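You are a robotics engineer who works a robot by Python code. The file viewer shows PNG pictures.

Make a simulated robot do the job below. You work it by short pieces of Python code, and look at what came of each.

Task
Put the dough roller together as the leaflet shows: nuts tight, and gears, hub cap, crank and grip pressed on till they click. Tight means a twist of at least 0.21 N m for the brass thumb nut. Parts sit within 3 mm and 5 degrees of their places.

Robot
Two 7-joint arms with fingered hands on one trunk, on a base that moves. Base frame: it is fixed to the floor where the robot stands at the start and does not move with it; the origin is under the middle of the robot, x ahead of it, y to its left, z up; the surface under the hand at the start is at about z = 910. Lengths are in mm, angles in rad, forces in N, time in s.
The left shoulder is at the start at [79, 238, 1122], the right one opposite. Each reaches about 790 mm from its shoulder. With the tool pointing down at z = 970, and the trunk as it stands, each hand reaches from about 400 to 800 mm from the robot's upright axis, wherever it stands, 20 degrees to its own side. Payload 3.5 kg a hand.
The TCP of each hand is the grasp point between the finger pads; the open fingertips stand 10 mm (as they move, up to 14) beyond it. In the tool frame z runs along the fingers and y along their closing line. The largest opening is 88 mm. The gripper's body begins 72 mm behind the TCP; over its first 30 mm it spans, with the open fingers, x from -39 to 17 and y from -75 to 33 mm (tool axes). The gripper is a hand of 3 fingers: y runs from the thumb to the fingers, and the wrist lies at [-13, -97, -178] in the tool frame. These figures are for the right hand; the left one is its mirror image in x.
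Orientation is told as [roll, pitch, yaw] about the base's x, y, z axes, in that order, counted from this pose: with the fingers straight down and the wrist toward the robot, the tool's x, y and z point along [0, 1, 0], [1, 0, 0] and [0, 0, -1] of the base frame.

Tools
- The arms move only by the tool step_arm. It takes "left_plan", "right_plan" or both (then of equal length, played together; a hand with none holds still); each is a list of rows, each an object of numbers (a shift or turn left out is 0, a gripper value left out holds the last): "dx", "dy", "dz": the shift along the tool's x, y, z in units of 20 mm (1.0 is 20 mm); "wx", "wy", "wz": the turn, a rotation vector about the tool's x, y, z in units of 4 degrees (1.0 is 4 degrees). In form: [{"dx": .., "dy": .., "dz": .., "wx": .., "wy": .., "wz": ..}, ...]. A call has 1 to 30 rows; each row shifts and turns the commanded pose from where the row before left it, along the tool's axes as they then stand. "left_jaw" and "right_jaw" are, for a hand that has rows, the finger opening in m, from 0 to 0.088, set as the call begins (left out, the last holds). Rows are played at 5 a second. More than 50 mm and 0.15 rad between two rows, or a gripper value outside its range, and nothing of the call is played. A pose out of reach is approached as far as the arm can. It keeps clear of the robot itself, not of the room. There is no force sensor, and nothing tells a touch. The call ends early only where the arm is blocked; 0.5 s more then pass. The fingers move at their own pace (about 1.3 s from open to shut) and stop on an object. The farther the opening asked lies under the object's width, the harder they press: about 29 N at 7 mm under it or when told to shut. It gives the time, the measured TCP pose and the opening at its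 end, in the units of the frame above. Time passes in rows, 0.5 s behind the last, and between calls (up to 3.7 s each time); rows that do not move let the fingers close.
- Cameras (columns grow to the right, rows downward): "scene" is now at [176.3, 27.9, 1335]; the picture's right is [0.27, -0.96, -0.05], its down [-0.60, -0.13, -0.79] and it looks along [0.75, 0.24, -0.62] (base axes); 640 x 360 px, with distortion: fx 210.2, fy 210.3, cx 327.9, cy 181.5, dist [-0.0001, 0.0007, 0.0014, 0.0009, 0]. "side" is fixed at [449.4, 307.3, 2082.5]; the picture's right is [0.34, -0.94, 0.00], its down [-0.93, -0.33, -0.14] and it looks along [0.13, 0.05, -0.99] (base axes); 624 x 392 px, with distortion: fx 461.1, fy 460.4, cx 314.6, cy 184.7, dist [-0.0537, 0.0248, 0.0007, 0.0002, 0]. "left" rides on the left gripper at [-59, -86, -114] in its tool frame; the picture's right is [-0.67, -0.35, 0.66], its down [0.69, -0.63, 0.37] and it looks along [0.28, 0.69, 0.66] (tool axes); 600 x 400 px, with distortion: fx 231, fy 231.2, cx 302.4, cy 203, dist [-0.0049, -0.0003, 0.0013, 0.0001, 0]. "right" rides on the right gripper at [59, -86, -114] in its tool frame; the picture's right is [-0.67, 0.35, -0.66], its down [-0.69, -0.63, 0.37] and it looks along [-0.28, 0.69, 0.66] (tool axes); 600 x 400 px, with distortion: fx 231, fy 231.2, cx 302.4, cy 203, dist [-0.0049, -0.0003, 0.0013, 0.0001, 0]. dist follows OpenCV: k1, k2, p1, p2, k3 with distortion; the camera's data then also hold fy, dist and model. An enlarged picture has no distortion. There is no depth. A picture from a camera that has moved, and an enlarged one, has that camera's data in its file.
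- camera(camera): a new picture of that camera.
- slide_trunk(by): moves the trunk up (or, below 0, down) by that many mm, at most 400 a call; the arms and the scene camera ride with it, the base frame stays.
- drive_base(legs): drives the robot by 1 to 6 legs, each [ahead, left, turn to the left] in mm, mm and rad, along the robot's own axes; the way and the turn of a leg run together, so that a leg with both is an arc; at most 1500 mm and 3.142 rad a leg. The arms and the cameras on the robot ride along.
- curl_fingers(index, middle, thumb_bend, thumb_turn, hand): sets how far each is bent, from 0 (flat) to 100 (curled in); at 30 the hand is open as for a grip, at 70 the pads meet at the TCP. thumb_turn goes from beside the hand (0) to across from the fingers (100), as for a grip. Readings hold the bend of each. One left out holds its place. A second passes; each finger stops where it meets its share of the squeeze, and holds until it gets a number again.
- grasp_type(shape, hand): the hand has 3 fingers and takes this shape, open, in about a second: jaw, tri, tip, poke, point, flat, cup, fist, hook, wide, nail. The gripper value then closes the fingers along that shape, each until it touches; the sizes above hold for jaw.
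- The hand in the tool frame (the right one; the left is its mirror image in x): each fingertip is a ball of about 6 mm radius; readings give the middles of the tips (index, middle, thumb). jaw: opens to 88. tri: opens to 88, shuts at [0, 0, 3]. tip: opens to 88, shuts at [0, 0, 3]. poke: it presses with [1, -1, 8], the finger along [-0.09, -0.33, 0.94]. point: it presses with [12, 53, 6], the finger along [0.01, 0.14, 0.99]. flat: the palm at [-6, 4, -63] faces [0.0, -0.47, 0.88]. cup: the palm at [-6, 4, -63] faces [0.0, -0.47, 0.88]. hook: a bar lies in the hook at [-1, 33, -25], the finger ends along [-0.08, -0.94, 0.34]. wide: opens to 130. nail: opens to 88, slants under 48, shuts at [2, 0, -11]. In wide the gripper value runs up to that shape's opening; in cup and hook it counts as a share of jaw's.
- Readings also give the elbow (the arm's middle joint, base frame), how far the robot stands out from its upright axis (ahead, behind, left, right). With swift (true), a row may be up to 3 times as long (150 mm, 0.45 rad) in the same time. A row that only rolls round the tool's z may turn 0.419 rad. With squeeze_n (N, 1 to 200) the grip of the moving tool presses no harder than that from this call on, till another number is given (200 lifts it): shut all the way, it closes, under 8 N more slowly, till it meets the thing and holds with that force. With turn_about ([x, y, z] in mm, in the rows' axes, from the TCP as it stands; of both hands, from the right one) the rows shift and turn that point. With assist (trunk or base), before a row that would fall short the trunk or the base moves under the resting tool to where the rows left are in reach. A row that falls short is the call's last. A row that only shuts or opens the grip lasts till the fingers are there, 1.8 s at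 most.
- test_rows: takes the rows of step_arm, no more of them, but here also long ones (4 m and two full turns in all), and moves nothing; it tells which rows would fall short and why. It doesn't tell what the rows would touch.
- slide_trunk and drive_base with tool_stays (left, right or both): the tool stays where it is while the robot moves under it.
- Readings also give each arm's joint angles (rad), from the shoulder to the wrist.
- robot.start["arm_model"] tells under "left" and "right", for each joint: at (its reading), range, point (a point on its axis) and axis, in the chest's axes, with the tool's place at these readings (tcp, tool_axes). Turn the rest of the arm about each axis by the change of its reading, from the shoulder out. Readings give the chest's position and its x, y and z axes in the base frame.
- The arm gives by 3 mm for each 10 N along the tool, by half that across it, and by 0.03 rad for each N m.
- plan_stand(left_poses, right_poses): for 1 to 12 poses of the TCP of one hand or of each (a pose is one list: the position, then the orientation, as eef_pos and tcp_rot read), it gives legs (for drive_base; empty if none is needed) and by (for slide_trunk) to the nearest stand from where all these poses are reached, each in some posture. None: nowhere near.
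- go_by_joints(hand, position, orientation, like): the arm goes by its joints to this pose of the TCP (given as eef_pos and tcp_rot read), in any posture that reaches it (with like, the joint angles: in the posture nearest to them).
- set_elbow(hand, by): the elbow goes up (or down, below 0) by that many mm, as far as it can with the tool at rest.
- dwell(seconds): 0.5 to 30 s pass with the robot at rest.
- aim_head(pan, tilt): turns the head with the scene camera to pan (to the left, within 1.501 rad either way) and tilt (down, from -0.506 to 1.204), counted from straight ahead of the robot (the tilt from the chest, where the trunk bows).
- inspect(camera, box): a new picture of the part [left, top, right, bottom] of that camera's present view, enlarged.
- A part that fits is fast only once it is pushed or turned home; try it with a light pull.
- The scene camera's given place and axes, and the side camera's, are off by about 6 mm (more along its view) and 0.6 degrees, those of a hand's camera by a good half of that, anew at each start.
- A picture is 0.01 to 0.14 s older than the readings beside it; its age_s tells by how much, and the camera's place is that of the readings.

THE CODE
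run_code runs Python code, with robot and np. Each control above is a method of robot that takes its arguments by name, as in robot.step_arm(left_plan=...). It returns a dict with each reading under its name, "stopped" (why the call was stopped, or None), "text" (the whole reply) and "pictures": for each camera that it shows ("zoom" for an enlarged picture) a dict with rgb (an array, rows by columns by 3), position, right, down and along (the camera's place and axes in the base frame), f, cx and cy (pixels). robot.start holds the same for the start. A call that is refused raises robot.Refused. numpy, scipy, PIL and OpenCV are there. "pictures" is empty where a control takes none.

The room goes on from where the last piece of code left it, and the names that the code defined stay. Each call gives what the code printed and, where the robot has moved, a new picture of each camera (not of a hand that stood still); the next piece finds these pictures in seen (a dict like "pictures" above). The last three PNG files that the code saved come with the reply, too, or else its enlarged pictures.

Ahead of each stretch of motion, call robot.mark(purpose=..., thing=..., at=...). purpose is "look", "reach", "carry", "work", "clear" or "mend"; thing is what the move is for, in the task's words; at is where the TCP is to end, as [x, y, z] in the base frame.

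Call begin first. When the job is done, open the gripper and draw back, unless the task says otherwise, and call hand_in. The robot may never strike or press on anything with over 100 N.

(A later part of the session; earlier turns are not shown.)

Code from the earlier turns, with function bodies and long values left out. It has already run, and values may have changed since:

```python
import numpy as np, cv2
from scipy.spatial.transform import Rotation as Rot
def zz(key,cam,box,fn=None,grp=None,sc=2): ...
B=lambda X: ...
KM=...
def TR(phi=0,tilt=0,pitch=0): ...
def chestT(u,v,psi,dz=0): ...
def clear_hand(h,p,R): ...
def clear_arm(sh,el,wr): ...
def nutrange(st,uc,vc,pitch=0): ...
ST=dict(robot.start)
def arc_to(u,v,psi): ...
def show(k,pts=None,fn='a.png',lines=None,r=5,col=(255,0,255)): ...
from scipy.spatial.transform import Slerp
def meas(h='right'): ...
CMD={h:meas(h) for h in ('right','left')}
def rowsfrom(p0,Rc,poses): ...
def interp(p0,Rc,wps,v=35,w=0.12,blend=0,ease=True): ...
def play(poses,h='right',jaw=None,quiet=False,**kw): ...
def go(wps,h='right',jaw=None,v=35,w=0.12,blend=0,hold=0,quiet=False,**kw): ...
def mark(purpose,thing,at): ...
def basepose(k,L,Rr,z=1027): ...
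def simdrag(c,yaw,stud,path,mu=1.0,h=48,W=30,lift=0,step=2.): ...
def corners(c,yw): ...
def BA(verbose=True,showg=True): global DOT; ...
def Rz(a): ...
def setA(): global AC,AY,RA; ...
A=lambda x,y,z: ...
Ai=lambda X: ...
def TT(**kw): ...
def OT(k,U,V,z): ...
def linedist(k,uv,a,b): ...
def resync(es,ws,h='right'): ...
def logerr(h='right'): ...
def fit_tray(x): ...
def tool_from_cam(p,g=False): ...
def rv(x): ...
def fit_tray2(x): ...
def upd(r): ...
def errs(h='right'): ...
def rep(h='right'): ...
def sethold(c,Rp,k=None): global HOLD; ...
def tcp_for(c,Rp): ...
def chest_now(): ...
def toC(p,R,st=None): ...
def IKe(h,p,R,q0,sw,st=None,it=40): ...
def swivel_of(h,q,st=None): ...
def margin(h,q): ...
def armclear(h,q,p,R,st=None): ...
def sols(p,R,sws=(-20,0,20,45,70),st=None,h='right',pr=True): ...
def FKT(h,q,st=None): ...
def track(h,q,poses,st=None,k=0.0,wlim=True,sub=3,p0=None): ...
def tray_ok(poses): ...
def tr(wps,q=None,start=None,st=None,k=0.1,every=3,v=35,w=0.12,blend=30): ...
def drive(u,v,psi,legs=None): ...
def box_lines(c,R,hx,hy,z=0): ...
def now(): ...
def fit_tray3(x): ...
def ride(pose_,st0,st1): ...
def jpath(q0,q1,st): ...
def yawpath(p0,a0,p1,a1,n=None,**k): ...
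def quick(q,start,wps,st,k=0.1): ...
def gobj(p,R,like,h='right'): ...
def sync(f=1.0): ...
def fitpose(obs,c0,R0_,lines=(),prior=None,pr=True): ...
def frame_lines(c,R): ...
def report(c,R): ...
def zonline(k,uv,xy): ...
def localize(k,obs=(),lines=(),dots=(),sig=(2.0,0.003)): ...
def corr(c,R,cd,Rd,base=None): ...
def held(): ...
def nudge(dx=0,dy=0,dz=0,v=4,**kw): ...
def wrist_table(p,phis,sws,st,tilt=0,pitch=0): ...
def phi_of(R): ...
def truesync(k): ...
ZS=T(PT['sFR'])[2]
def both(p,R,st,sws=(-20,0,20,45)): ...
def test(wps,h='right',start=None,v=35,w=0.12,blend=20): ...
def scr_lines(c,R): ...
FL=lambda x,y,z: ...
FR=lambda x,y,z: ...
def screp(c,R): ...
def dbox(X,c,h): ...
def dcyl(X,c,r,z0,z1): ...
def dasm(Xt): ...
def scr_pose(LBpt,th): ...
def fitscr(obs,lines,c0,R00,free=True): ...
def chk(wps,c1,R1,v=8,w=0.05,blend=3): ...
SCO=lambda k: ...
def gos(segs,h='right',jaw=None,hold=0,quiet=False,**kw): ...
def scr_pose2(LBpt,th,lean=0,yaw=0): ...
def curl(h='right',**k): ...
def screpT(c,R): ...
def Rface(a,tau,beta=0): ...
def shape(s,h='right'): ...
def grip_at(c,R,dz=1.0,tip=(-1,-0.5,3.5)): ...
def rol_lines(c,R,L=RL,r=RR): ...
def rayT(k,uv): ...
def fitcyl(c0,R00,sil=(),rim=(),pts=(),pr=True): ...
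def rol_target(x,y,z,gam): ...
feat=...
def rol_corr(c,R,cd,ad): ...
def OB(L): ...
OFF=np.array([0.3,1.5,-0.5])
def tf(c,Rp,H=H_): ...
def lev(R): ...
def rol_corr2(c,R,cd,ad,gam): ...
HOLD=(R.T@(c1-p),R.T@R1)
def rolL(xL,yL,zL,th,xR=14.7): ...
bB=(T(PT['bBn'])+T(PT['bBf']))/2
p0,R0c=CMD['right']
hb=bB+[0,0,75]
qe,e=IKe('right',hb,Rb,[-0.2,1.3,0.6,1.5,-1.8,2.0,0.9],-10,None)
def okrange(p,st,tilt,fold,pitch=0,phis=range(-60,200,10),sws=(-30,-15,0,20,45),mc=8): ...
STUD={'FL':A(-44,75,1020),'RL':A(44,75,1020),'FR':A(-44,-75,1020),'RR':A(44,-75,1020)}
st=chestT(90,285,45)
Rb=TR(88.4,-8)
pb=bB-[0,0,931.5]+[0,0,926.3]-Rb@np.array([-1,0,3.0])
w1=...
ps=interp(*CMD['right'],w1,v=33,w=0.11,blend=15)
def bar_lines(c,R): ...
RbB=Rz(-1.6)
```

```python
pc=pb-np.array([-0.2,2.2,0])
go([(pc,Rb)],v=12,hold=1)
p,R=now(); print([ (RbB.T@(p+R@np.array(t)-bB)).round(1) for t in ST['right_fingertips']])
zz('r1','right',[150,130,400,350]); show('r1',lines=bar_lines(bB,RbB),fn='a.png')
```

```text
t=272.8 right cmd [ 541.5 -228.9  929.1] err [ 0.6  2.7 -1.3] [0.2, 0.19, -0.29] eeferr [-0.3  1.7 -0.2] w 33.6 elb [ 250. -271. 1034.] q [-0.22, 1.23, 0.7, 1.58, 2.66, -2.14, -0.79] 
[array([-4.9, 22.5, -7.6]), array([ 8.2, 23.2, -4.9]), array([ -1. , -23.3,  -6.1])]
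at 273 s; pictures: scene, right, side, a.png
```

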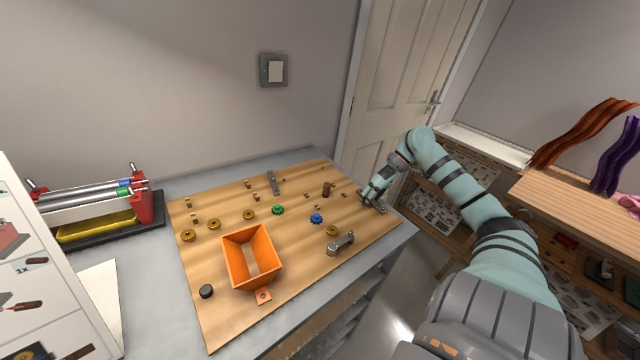

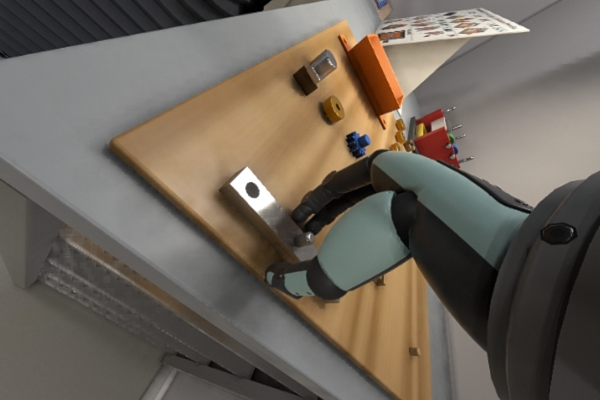

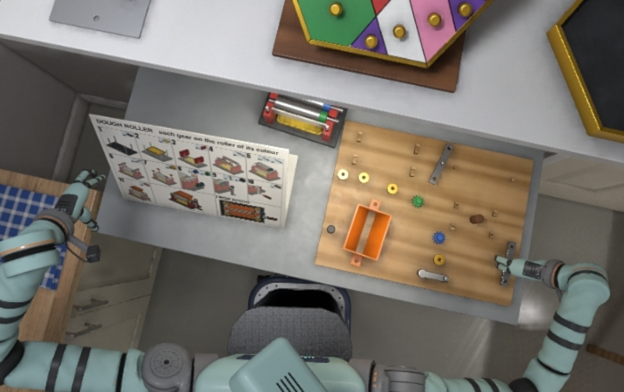

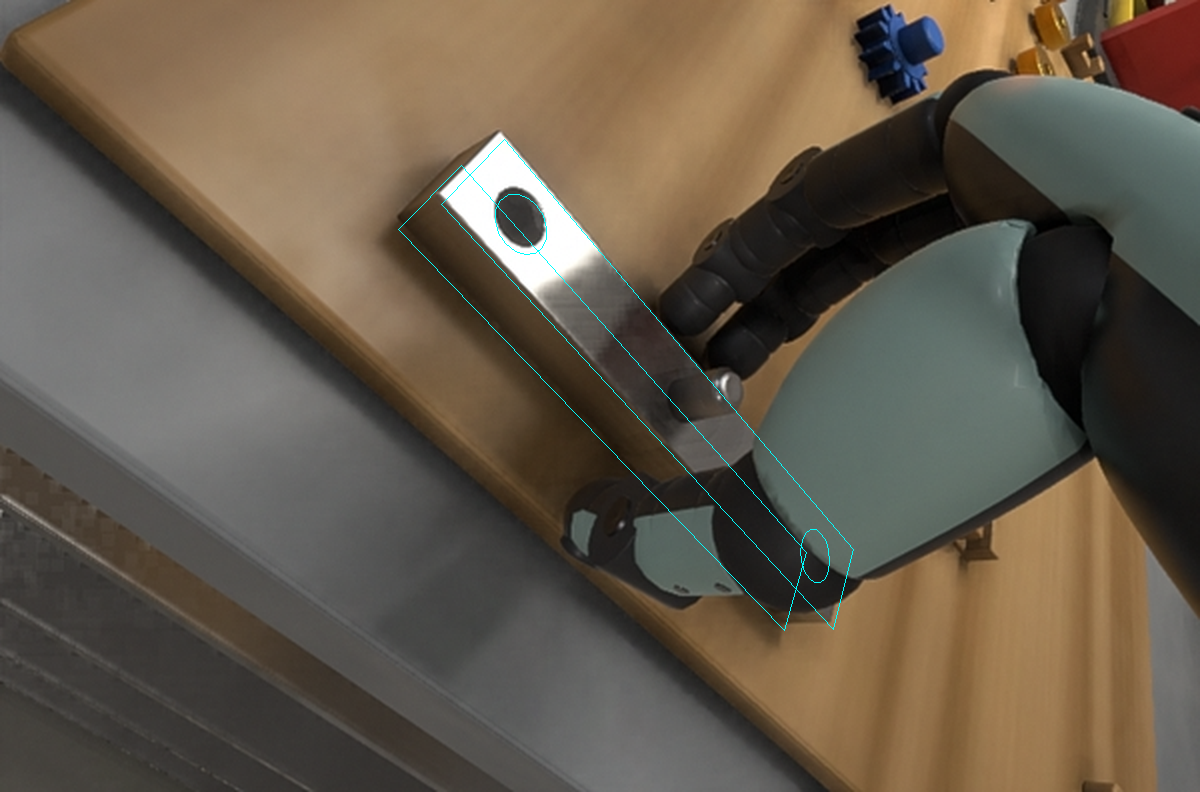

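```python
pc=CMD['right'][0]+[0,0,0.8]
go([(pc,Rb)],jaw=4,hold=4,squeeze_n=20)
print(ST['right_fingertips']); sethold(bB,RbB)
bar_t=lambda y,z,x=0:(A(x,y,z),RA)
mark('carry','steel bar',tcp_for(*bar_t(-75,1009.6))[0])
go([(pc+[0,0,35],Rb)],v=10)
p,R=now(); cc=p+R@HOLD[0]; RR_=R@HOLD[1]; print(ST['right_fingertips'])
zz('r1','right',[150,130,400,350]); show('r1',lines=bar_lines(cc,RR_),fn='a.png')
zz('d1','side',[470,230,560,290]); show('d1',lines=bar_lines(cc,RR_),fn='b.png')
```

```text
t=274.6 right cmd [ 541.5 -228.9  929.9] err [ 0.3  2.2 -1.8] [0.15, 0.19, -0.29] eeferr [-0.7  1.4 -0.7] w 12.5 elb [ 248. -272. 1038.] q [-0.22, 1.23, 0.7, 1.58, 2.66, -2.14, -0.79] 
[[4.1, 12.6, 2.8], [-10.0, 13.4, 2.9], [0.3, -12.0, 1.7]]
t=276.1 right cmd [ 541.5 -228.9  964.9] err [-1.5  0.5 -0.2] [0.12, 0.14, -0.37] eeferr [-2.1 -0.  -0.2] w 12.5 elb [ 251. -274. 1057.] q [-0.25, 1.3, 0.76, 1.58, 2.75, -2.18, -0.72] 
[[4.1, 12.6, 2.8], [-8.8, 12.8, 3.2], [1.1, -11.9, 2.3]]
at 276 s; pictures: scene, right, side, a.png, b.png
```

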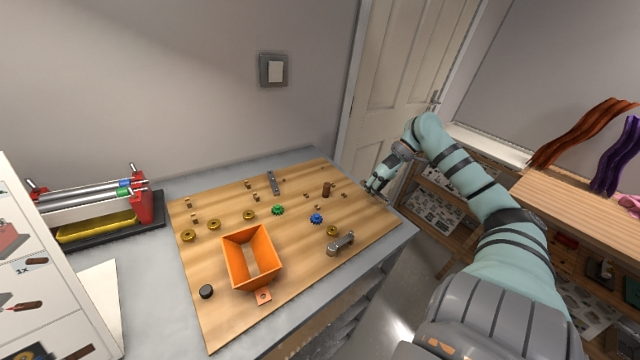

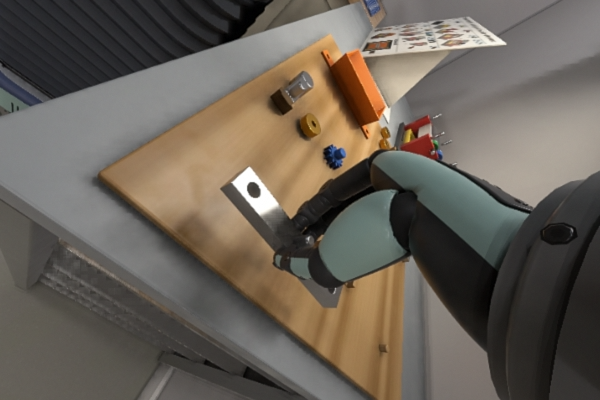

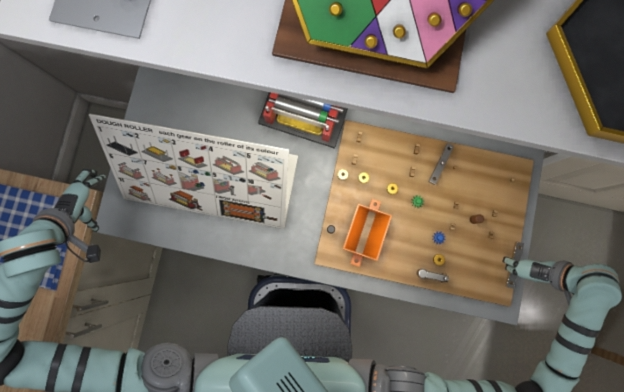

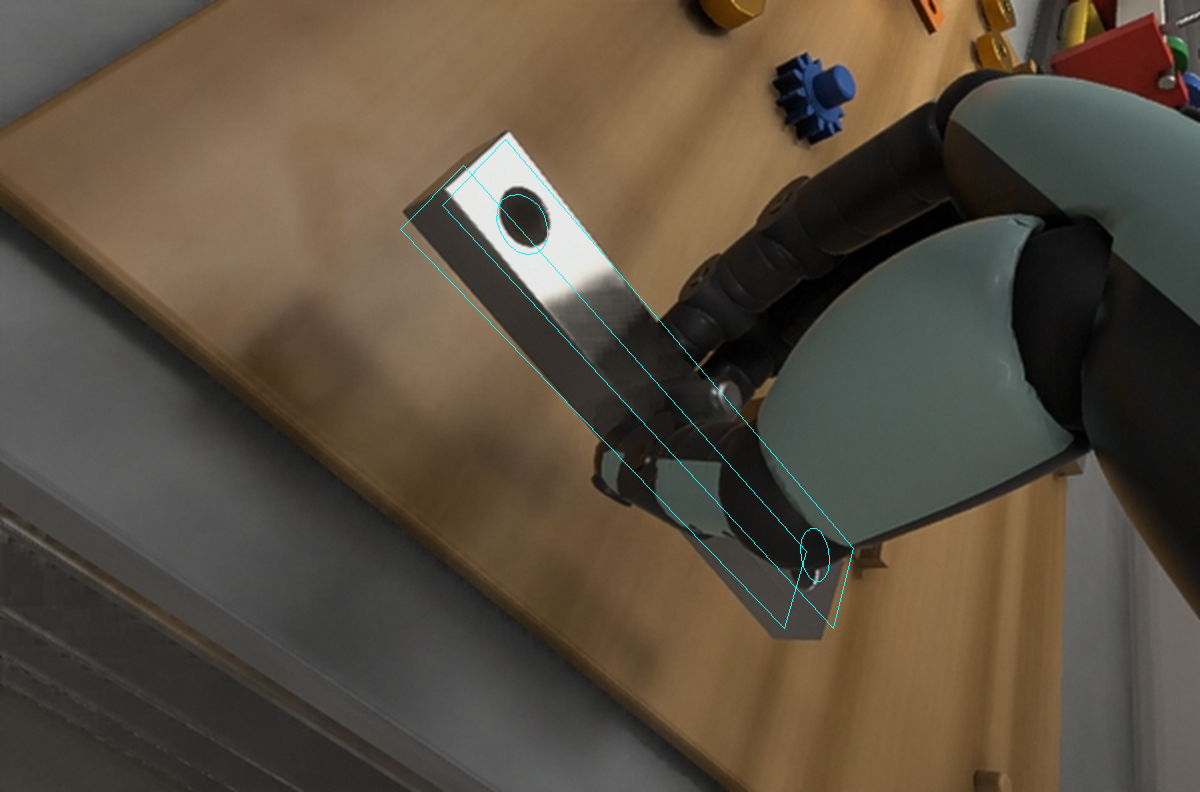

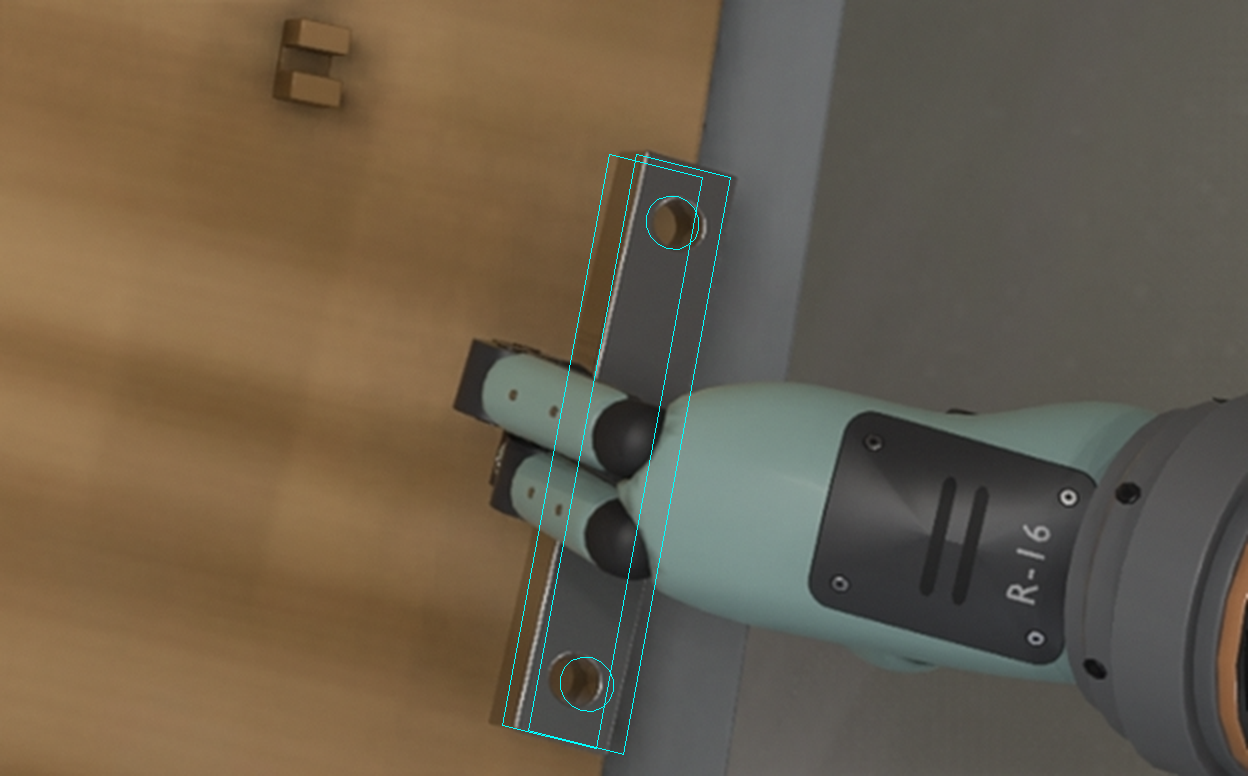

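```python
sethold(cc,Rz(-2.3)@RR_)
ph,Rh=tcp_for(*bar_t(-75,1049))
w2=[(CMD['right'][0]+[15,30,55],TR(84,-8)),(np.array([690,60,1058.]),TR(84,-8)),(ph+[0,-40,10]-OFF,Rh),(ph-OFF,Rh)]
test(w2,v=32,blend=15)
go(w2,v=32,blend=15,hold=1)
p,R=now(); cc=p+R@HOLD[0]; RR_=R@HOLD[1]; print(ST['right_fingertips'],Ai(cc))
zz('r1','right',[150,110,420,370]); show('r1',lines=bar_lines(cc,RR_),fn='a.png')
zz('s1','scene',[90,120,190,210]); show('s1',lines=bar_lines(cc,RR_),fn='b.png')
zz('d1','side',[300,90,380,145]); show('d1',lines=bar_lines(cc,RR_),fn='c.png')
```

```text
21 rows: every row is in reach | hand clr 83
    k 0.0 e0.00 st0.28 c83 [1.6, 0.6, -0.7, 0.8, 2.0, -1.7, -0.4]
    k 0.1 e0.00 st0.29 c83 [1.6, 0.6, -0.7, 0.8, 2.0, -1.7, -0.4]
    k 0.3 e0.00 st0.26 c83 [1.6, 0.5, -0.6, 0.8, 2.0, -1.7, -0.3]
t=281.0 right cmd [ 806.3  277.  1046.1] err [ 0.3  3.4 -1.1] [0.08, -0.16, -0.05] eeferr [-2.1  2.4 -1.4] w 13.2 elb [ 555.   31. 1135.] q [1.6, 0.58, -0.7, 0.84, 2.03, -1.66, -0.33] 
[[5.0, 12.5, 3.5], [-8.8, 12.8, 3.2], [0.4, -12.0, 2.3]] [  -0.2  -73.1 1048.4]
at 281 s; pictures: scene, right, side, a.png, b.png, c.png
```

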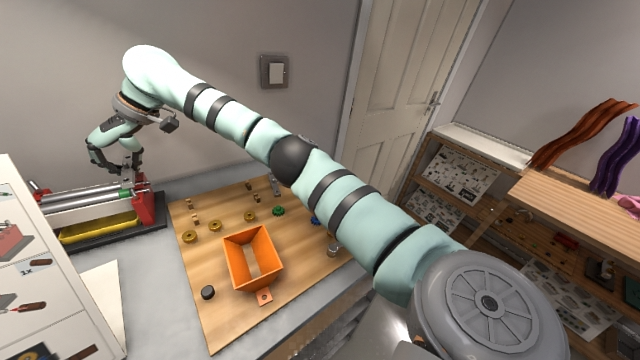

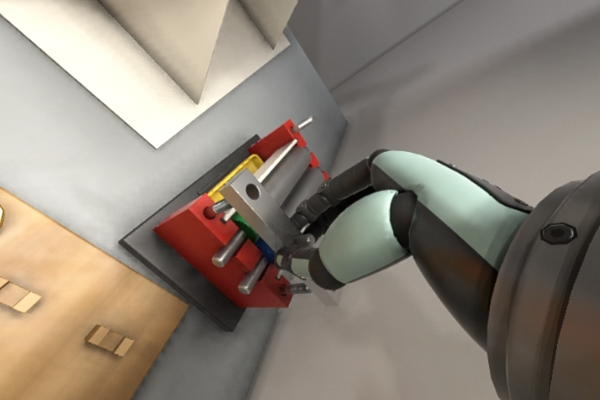

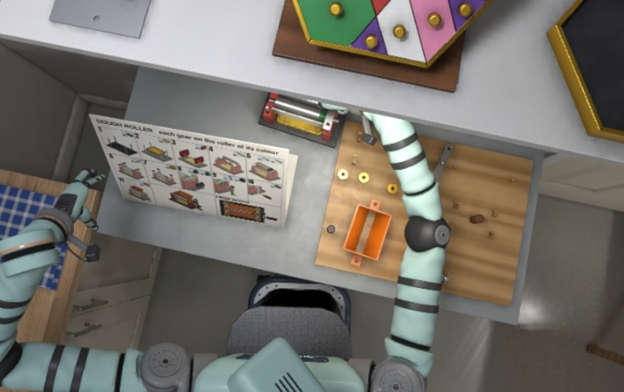

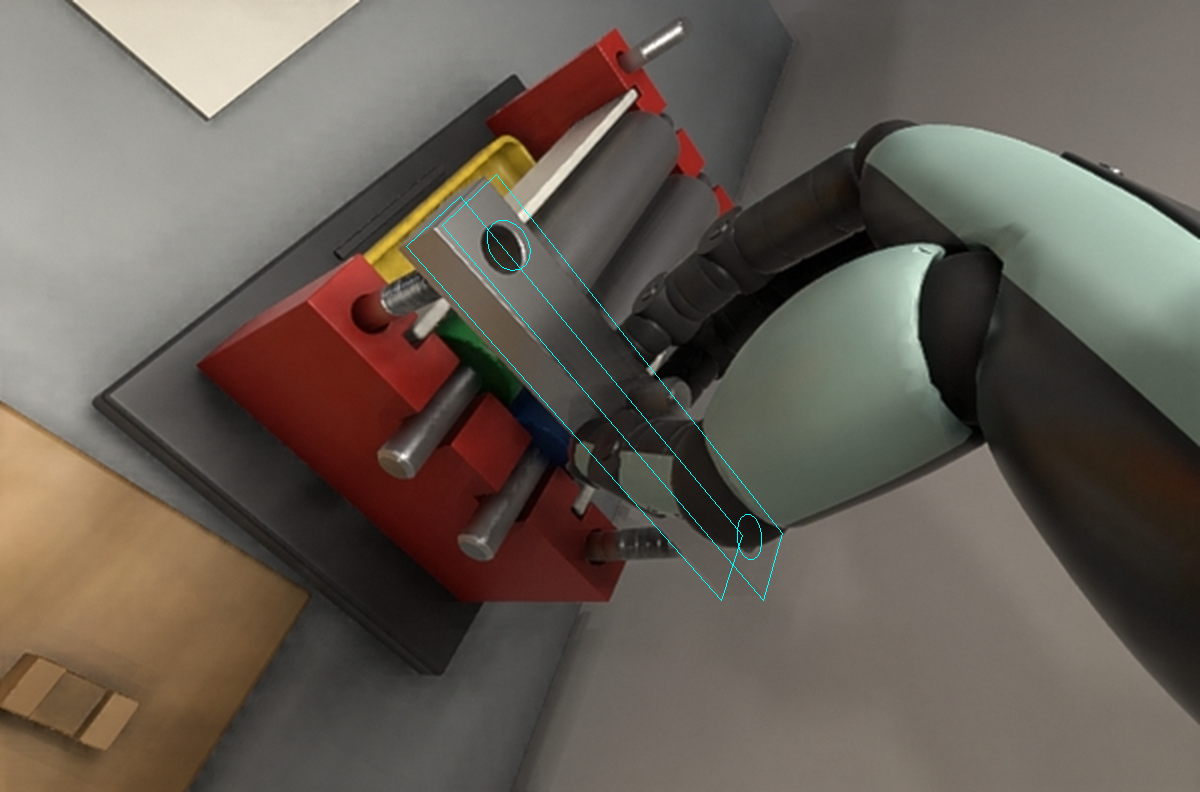

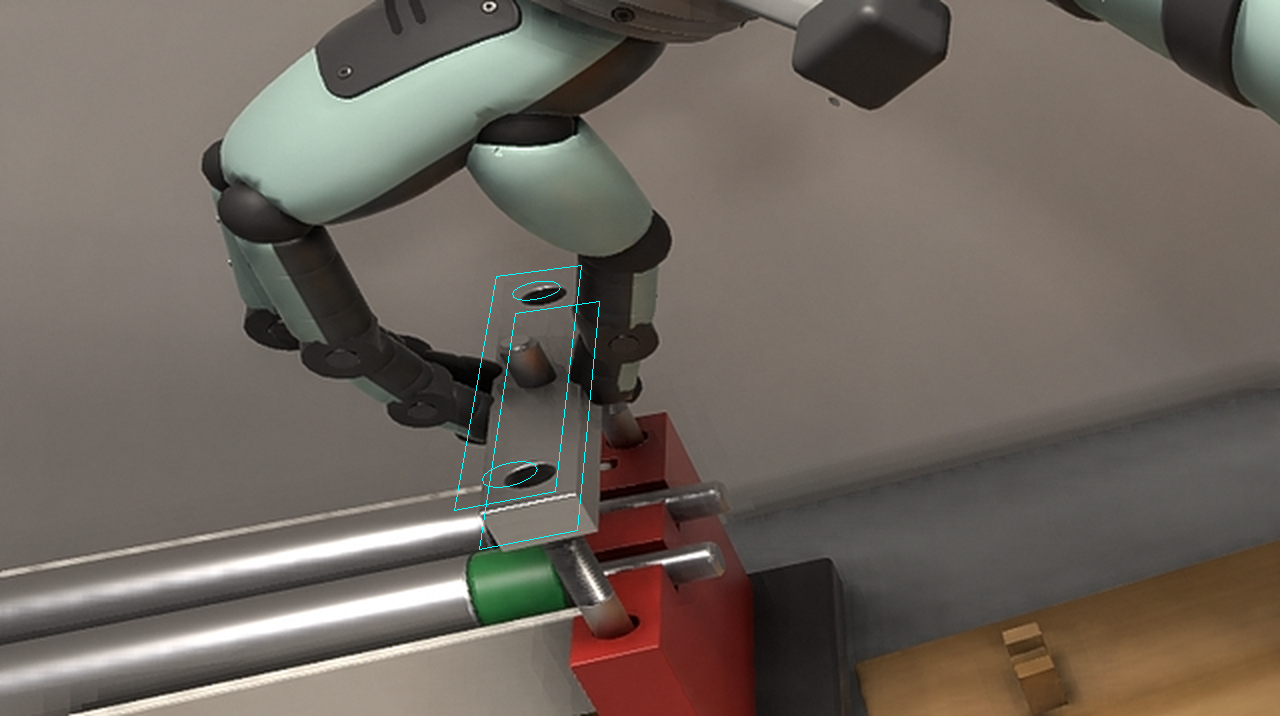

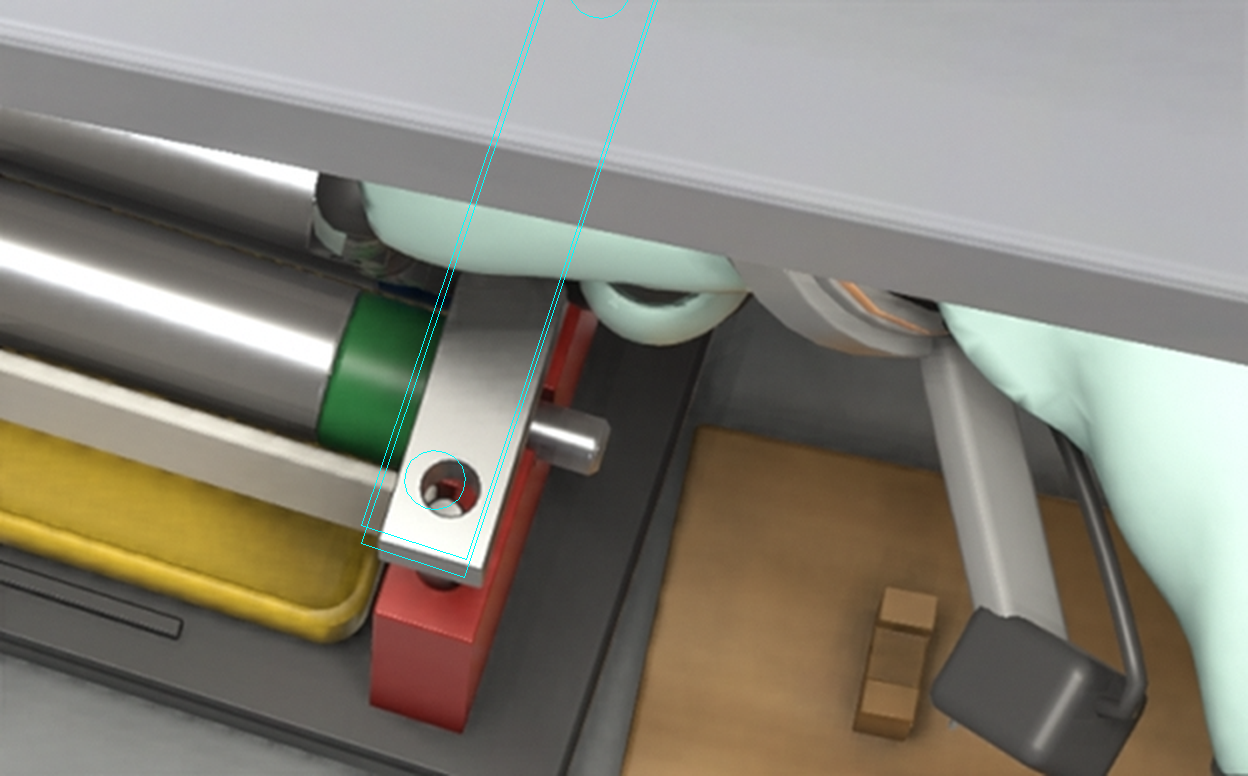

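```python
FE={k:B(v) for k,v in feat.items()}
zz('r1a','right',[170,150,300,270]); show('r1a',FE,fn='a.png')
zz('r1b','right',[230,240,360,340]); show('r1b',FE,fn='b.png')
zz('s1','scene',[110,150,170,215]); show('s1',FE,fn='c.png')
```

```text
at 281 s; pictures: a.png, b.png, c.png
```

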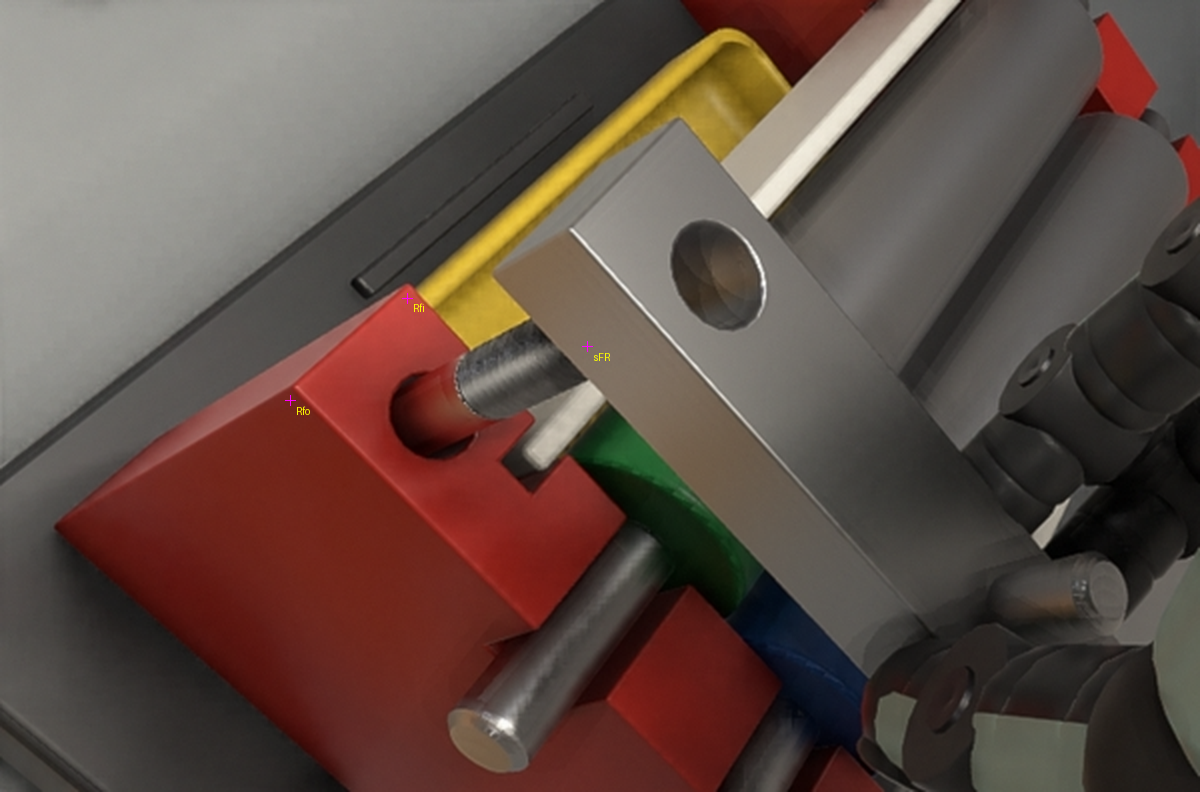

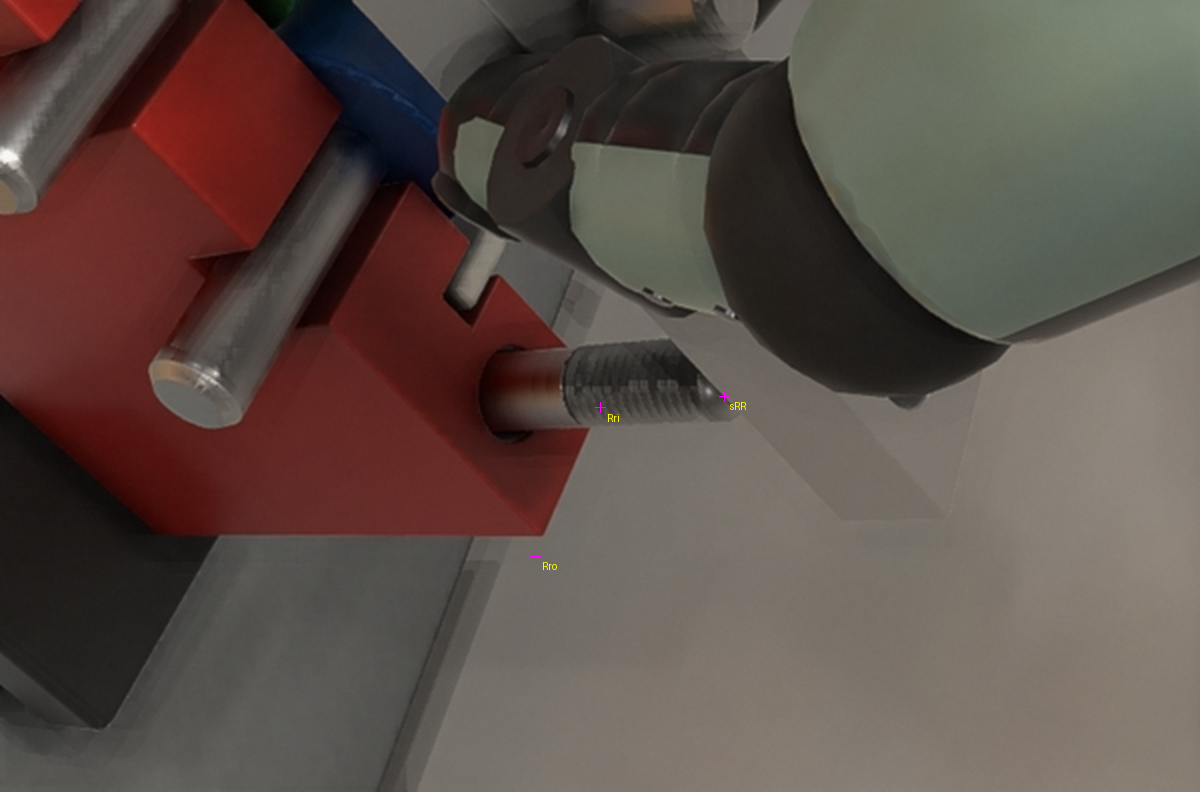

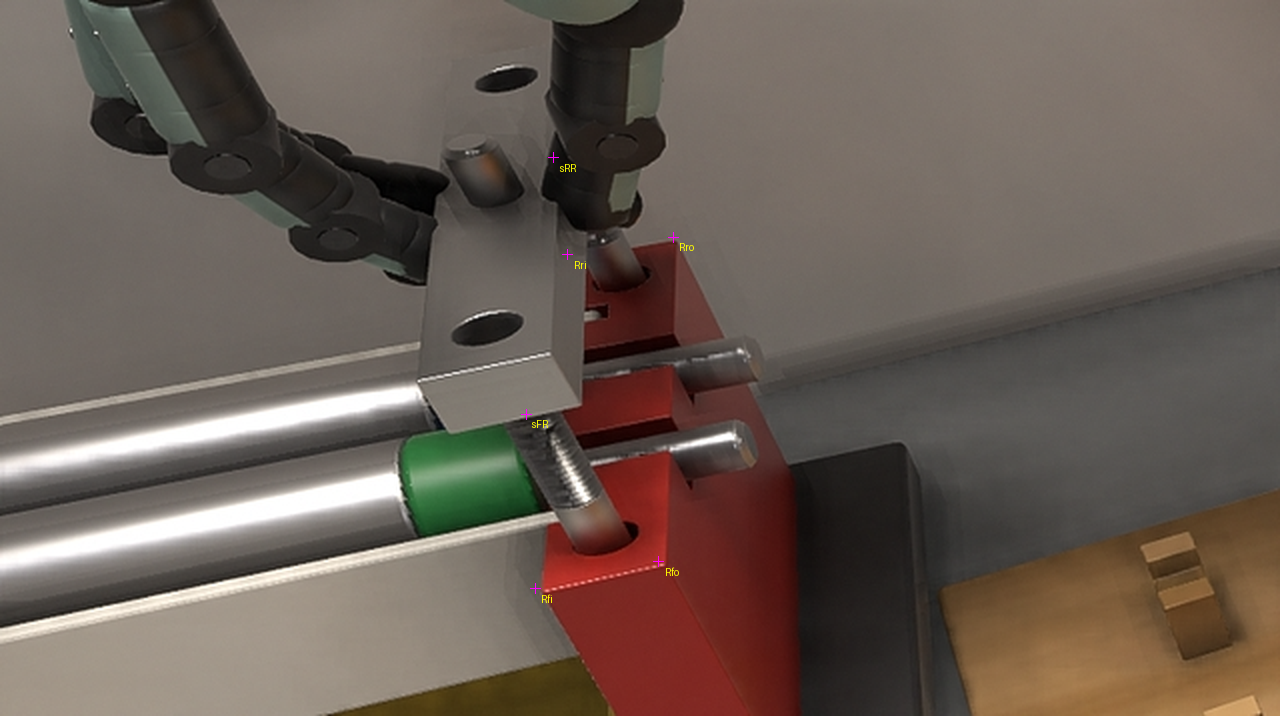

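```python
obs=OB([('r1a',(411,284),feat['Rfi']),('r1a',(296,386),feat['Rfo']),('r1a',(54,526),FR(-55.5,-8.8,-70)),('r1a',(537,629),FR(-20.05,-8.8,0)),('r1a',(627,516),FR(-20.05,8.8,0)),
('r1a',(478,387),A(-44,-75,ZS-20)),('r1b',(577,387),A(44,-75,ZS-20)),('r1b',(543,534),feat['Rro']),('r1b',(253,249),FR(8.75,-8.8,0)),('r1b',(341,108),FR(8.75,8.8,0)),('r1',(683,24),feat['sFL'])])
localize('r1a',obs=obs)
localize('s1',obs=OB([('s1',(541,591),feat['Rfi']),('s1',(664,565),feat['Rfo']),('s1',(676,240),feat['Rro']),('s1',(669,452),FR(-20.05,-8.8,0))]))
ob=[('r1a',(681,118),(-55,9,0)),('r1a',(570,228),(-55,-9,0)),('r1a',(493,272),(-55,-9,-12)),('r1a',(719,275),(-44,0,0)),('r1b',(948,517),(55,-9,0)),('r1b',(843,519),(55,-9,-12)),
('s1',(417,381),(-55,9,0)),('s1',(550,354),(-55,-9,0)),('s1',(582,404),(-55,-9,-12)),('s1',(487,327),(-44,0,0)),('s1',(506,78),(44,0,0)),
('d1',(450,488),(-44,0,0)),('d1',(379,536),(-55,9,0)),('d1',(484,569),(-55,-9,0))]
c1,R1=fitpose([(k,np.array(uv,float),X) for k,uv,X in ob],cc,RR_)
print(Ai(c1),Ai(c1+R1@[-44,0,-12]),Ai(c1+R1@[44,0,-12]),np.degrees(Rot.from_matrix(RA.T@R1).as_rotvec()).round(2))
c1h,R1h=fitpose([(k,np.array(uv,float),X) for k,uv,X in ob[:6]],cc,RR_)
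print(Ai(c1h),Ai(c1h+R1h@[-44,0,-12]),Ai(c1h+R1h@[44,0,-12]))
```

```text
loc [ 0.6 -1.1 -0. ] [-0.07, 0.11, -0.22] res [-1.  1. -2.  0. -0.  1. -1. -0. -0.  1.  4. -2.  1. -2. -3.  2. -0. -1.  1. -0.  2.  0.]
loc [0.1 0.7 0.7] [0.03, -0.01, -0.05] res [-0.  1. -0. -0.  1.  1. -1. -2.]
fit [ 807.3  278.6 1048.1] [-1.12, -0.11, 1.21] sd [0.04, 0.05, 0.07, 0.31, 0.08, 0.05] res [ 3. -3. -1.  2. -4.  6. -4. -6.  2. -0. -3.  1. -3. -2.  1. -3.  0.  0. -1.  2. -0. -2.  0. -2. -1. -3. -1. -5.]
[  -0.2  -74.8 1048.1] [ -44.1  -75.9 1035.8] [  43.9  -74.1 1036.3] [-1.  -0.4  1.2]
fit [ 807.7  279.3 1047.3] [-0.78, -0.79, 0.63] sd [0.09, 0.18, 0.23, 0.4, 0.22, 0.17] res [ 4. -1. -0.  1.  0.  5. -4. -7.  2. -0. -2.  1.]
[   0.1  -74.1 1047.3] [ -43.7  -74.7 1034.5] [  44.3  -73.8 1036.1]
at 281 s; pictures: none, as the robot has not moved
```

```python
cm=c1+RA@np.array([0.1,0.2,0])
Rm=rv([0.2,-0.2,-0.2])@R1
wa=corr(cm,Rm,A(0,-75,1043),RA); wb=corr(cm,Rm,A(0,-75,1033),RA)
go([wa,wb],v=3.5,hold=1)
sethold(cm,Rm,'r1a'); p,R=now(); cc=p+R@HOLD[0]; RR_=R@HOLD[1]; print(ST['right_fingertips'],Ai(cc))
zz('r1','right',[150,110,420,370]); show('r1',lines=bar_lines(cc,RR_),fn='a.png')
zz('s2','scene',[110,150,170,215]); show('s2',lines=bar_lines(cc,RR_),fn='b.png')
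```

```text
t=283.2 right cmd [ 806.3  276.7 1031. ] err [-0.3  2.1 -0.1] [0.05, 0.03, -0.05] eeferr [-1.4  1.5 -0.2] w 12.6 elb [ 554.   25. 1122.] q [1.56, 0.59, -0.7, 0.89, 2.02, -1.63, -0.32] 
[[6.8, 12.9, 4.2], [-7.9, 13.2, 2.5], [0.8, -11.3, 1.6]] [  -1.3  -74.9 1034.2]
at 283 s; pictures: scene, right, side, a.png, b.png
```

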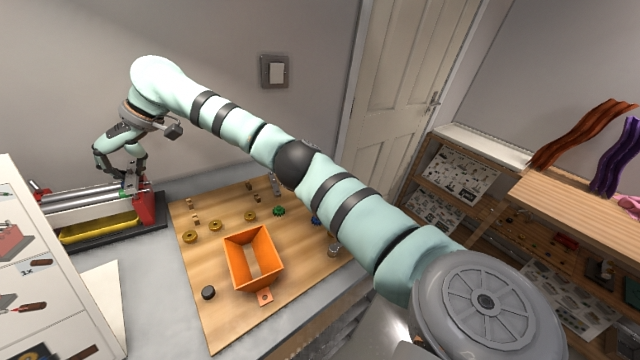

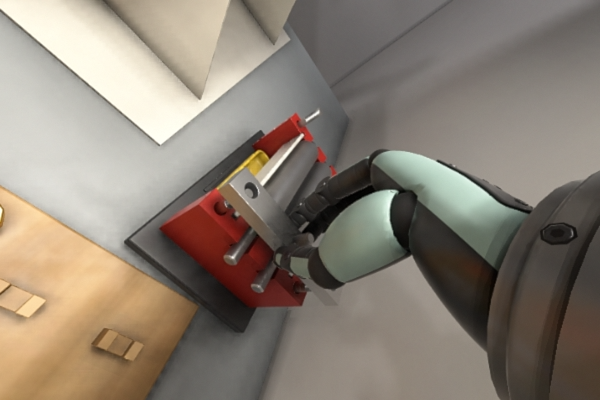

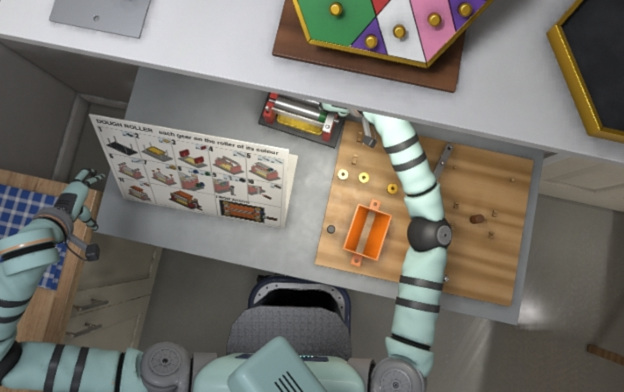

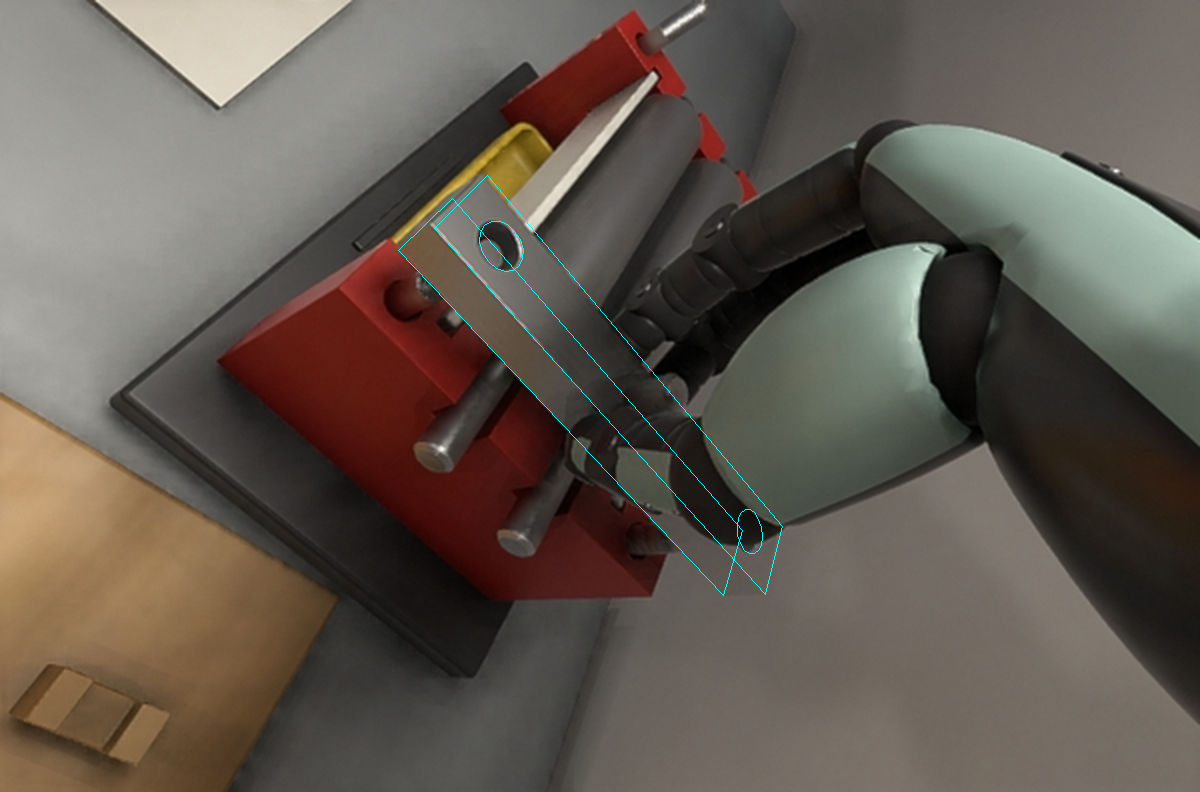

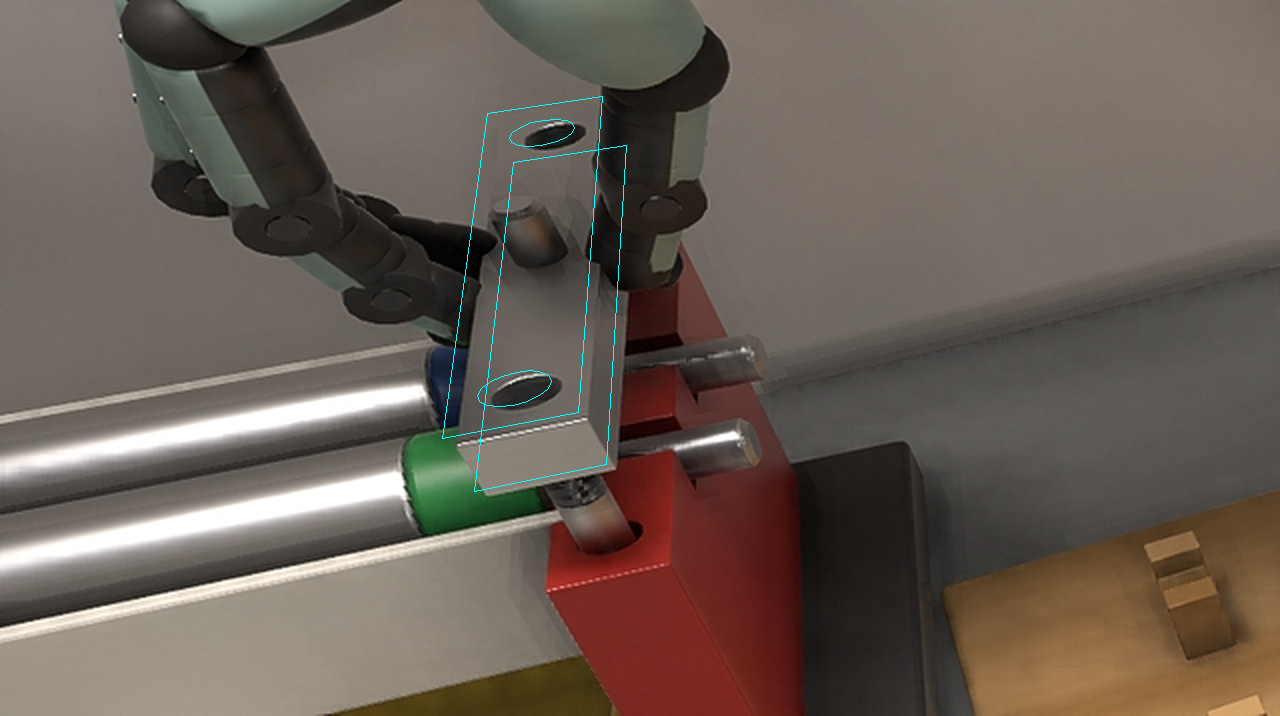

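```python
nudge(dz=-17.5,v=5)
print(ST['right_fingertips'])
mark('clear','steel bar',CMD['right'][0]+[0,0,45])
go([CMD['right']],jaw=30,hold=1)
zz('r1','right',[150,110,420,370]); show('r1',lines=bar_lines(*bar_t(-75,1009.6)),fn='a.png')
zz('s2','scene',[110,150,170,215]); show('s2',lines=bar_lines(*bar_t(-75,1009.6)),fn='b.png')
```

```text
t=284.5 right cmd [ 806.3  276.7 1013.5] err [0.1 1.8 2.1] [0.09, 0.04, -0.08] eeferr [-0.7  1.1  0.9] w 12.6 elb [ 553.   24. 1116.] q [1.53, 0.58, -0.7, 0.89, 1.99, -1.6, -0.35] 
[[6.8, 12.9, 4.2], [-7.9, 13.2, 2.5], [0.8, -11.3, 1.6]]
t=286.2 right cmd [ 806.3  276.7 1013.5] err [ 0.   1.3 -1. ] [-0.0, 0.11, -0.04] eeferr [-1.   1.5  1.5] w 30.5 elb [ 553.   24. 1116.] q [1.53, 0.58, -0.7, 0.89, 1.99, -1.6, -0.35]
at 286 s; pictures: scene, right, side, a.png, b.png
```

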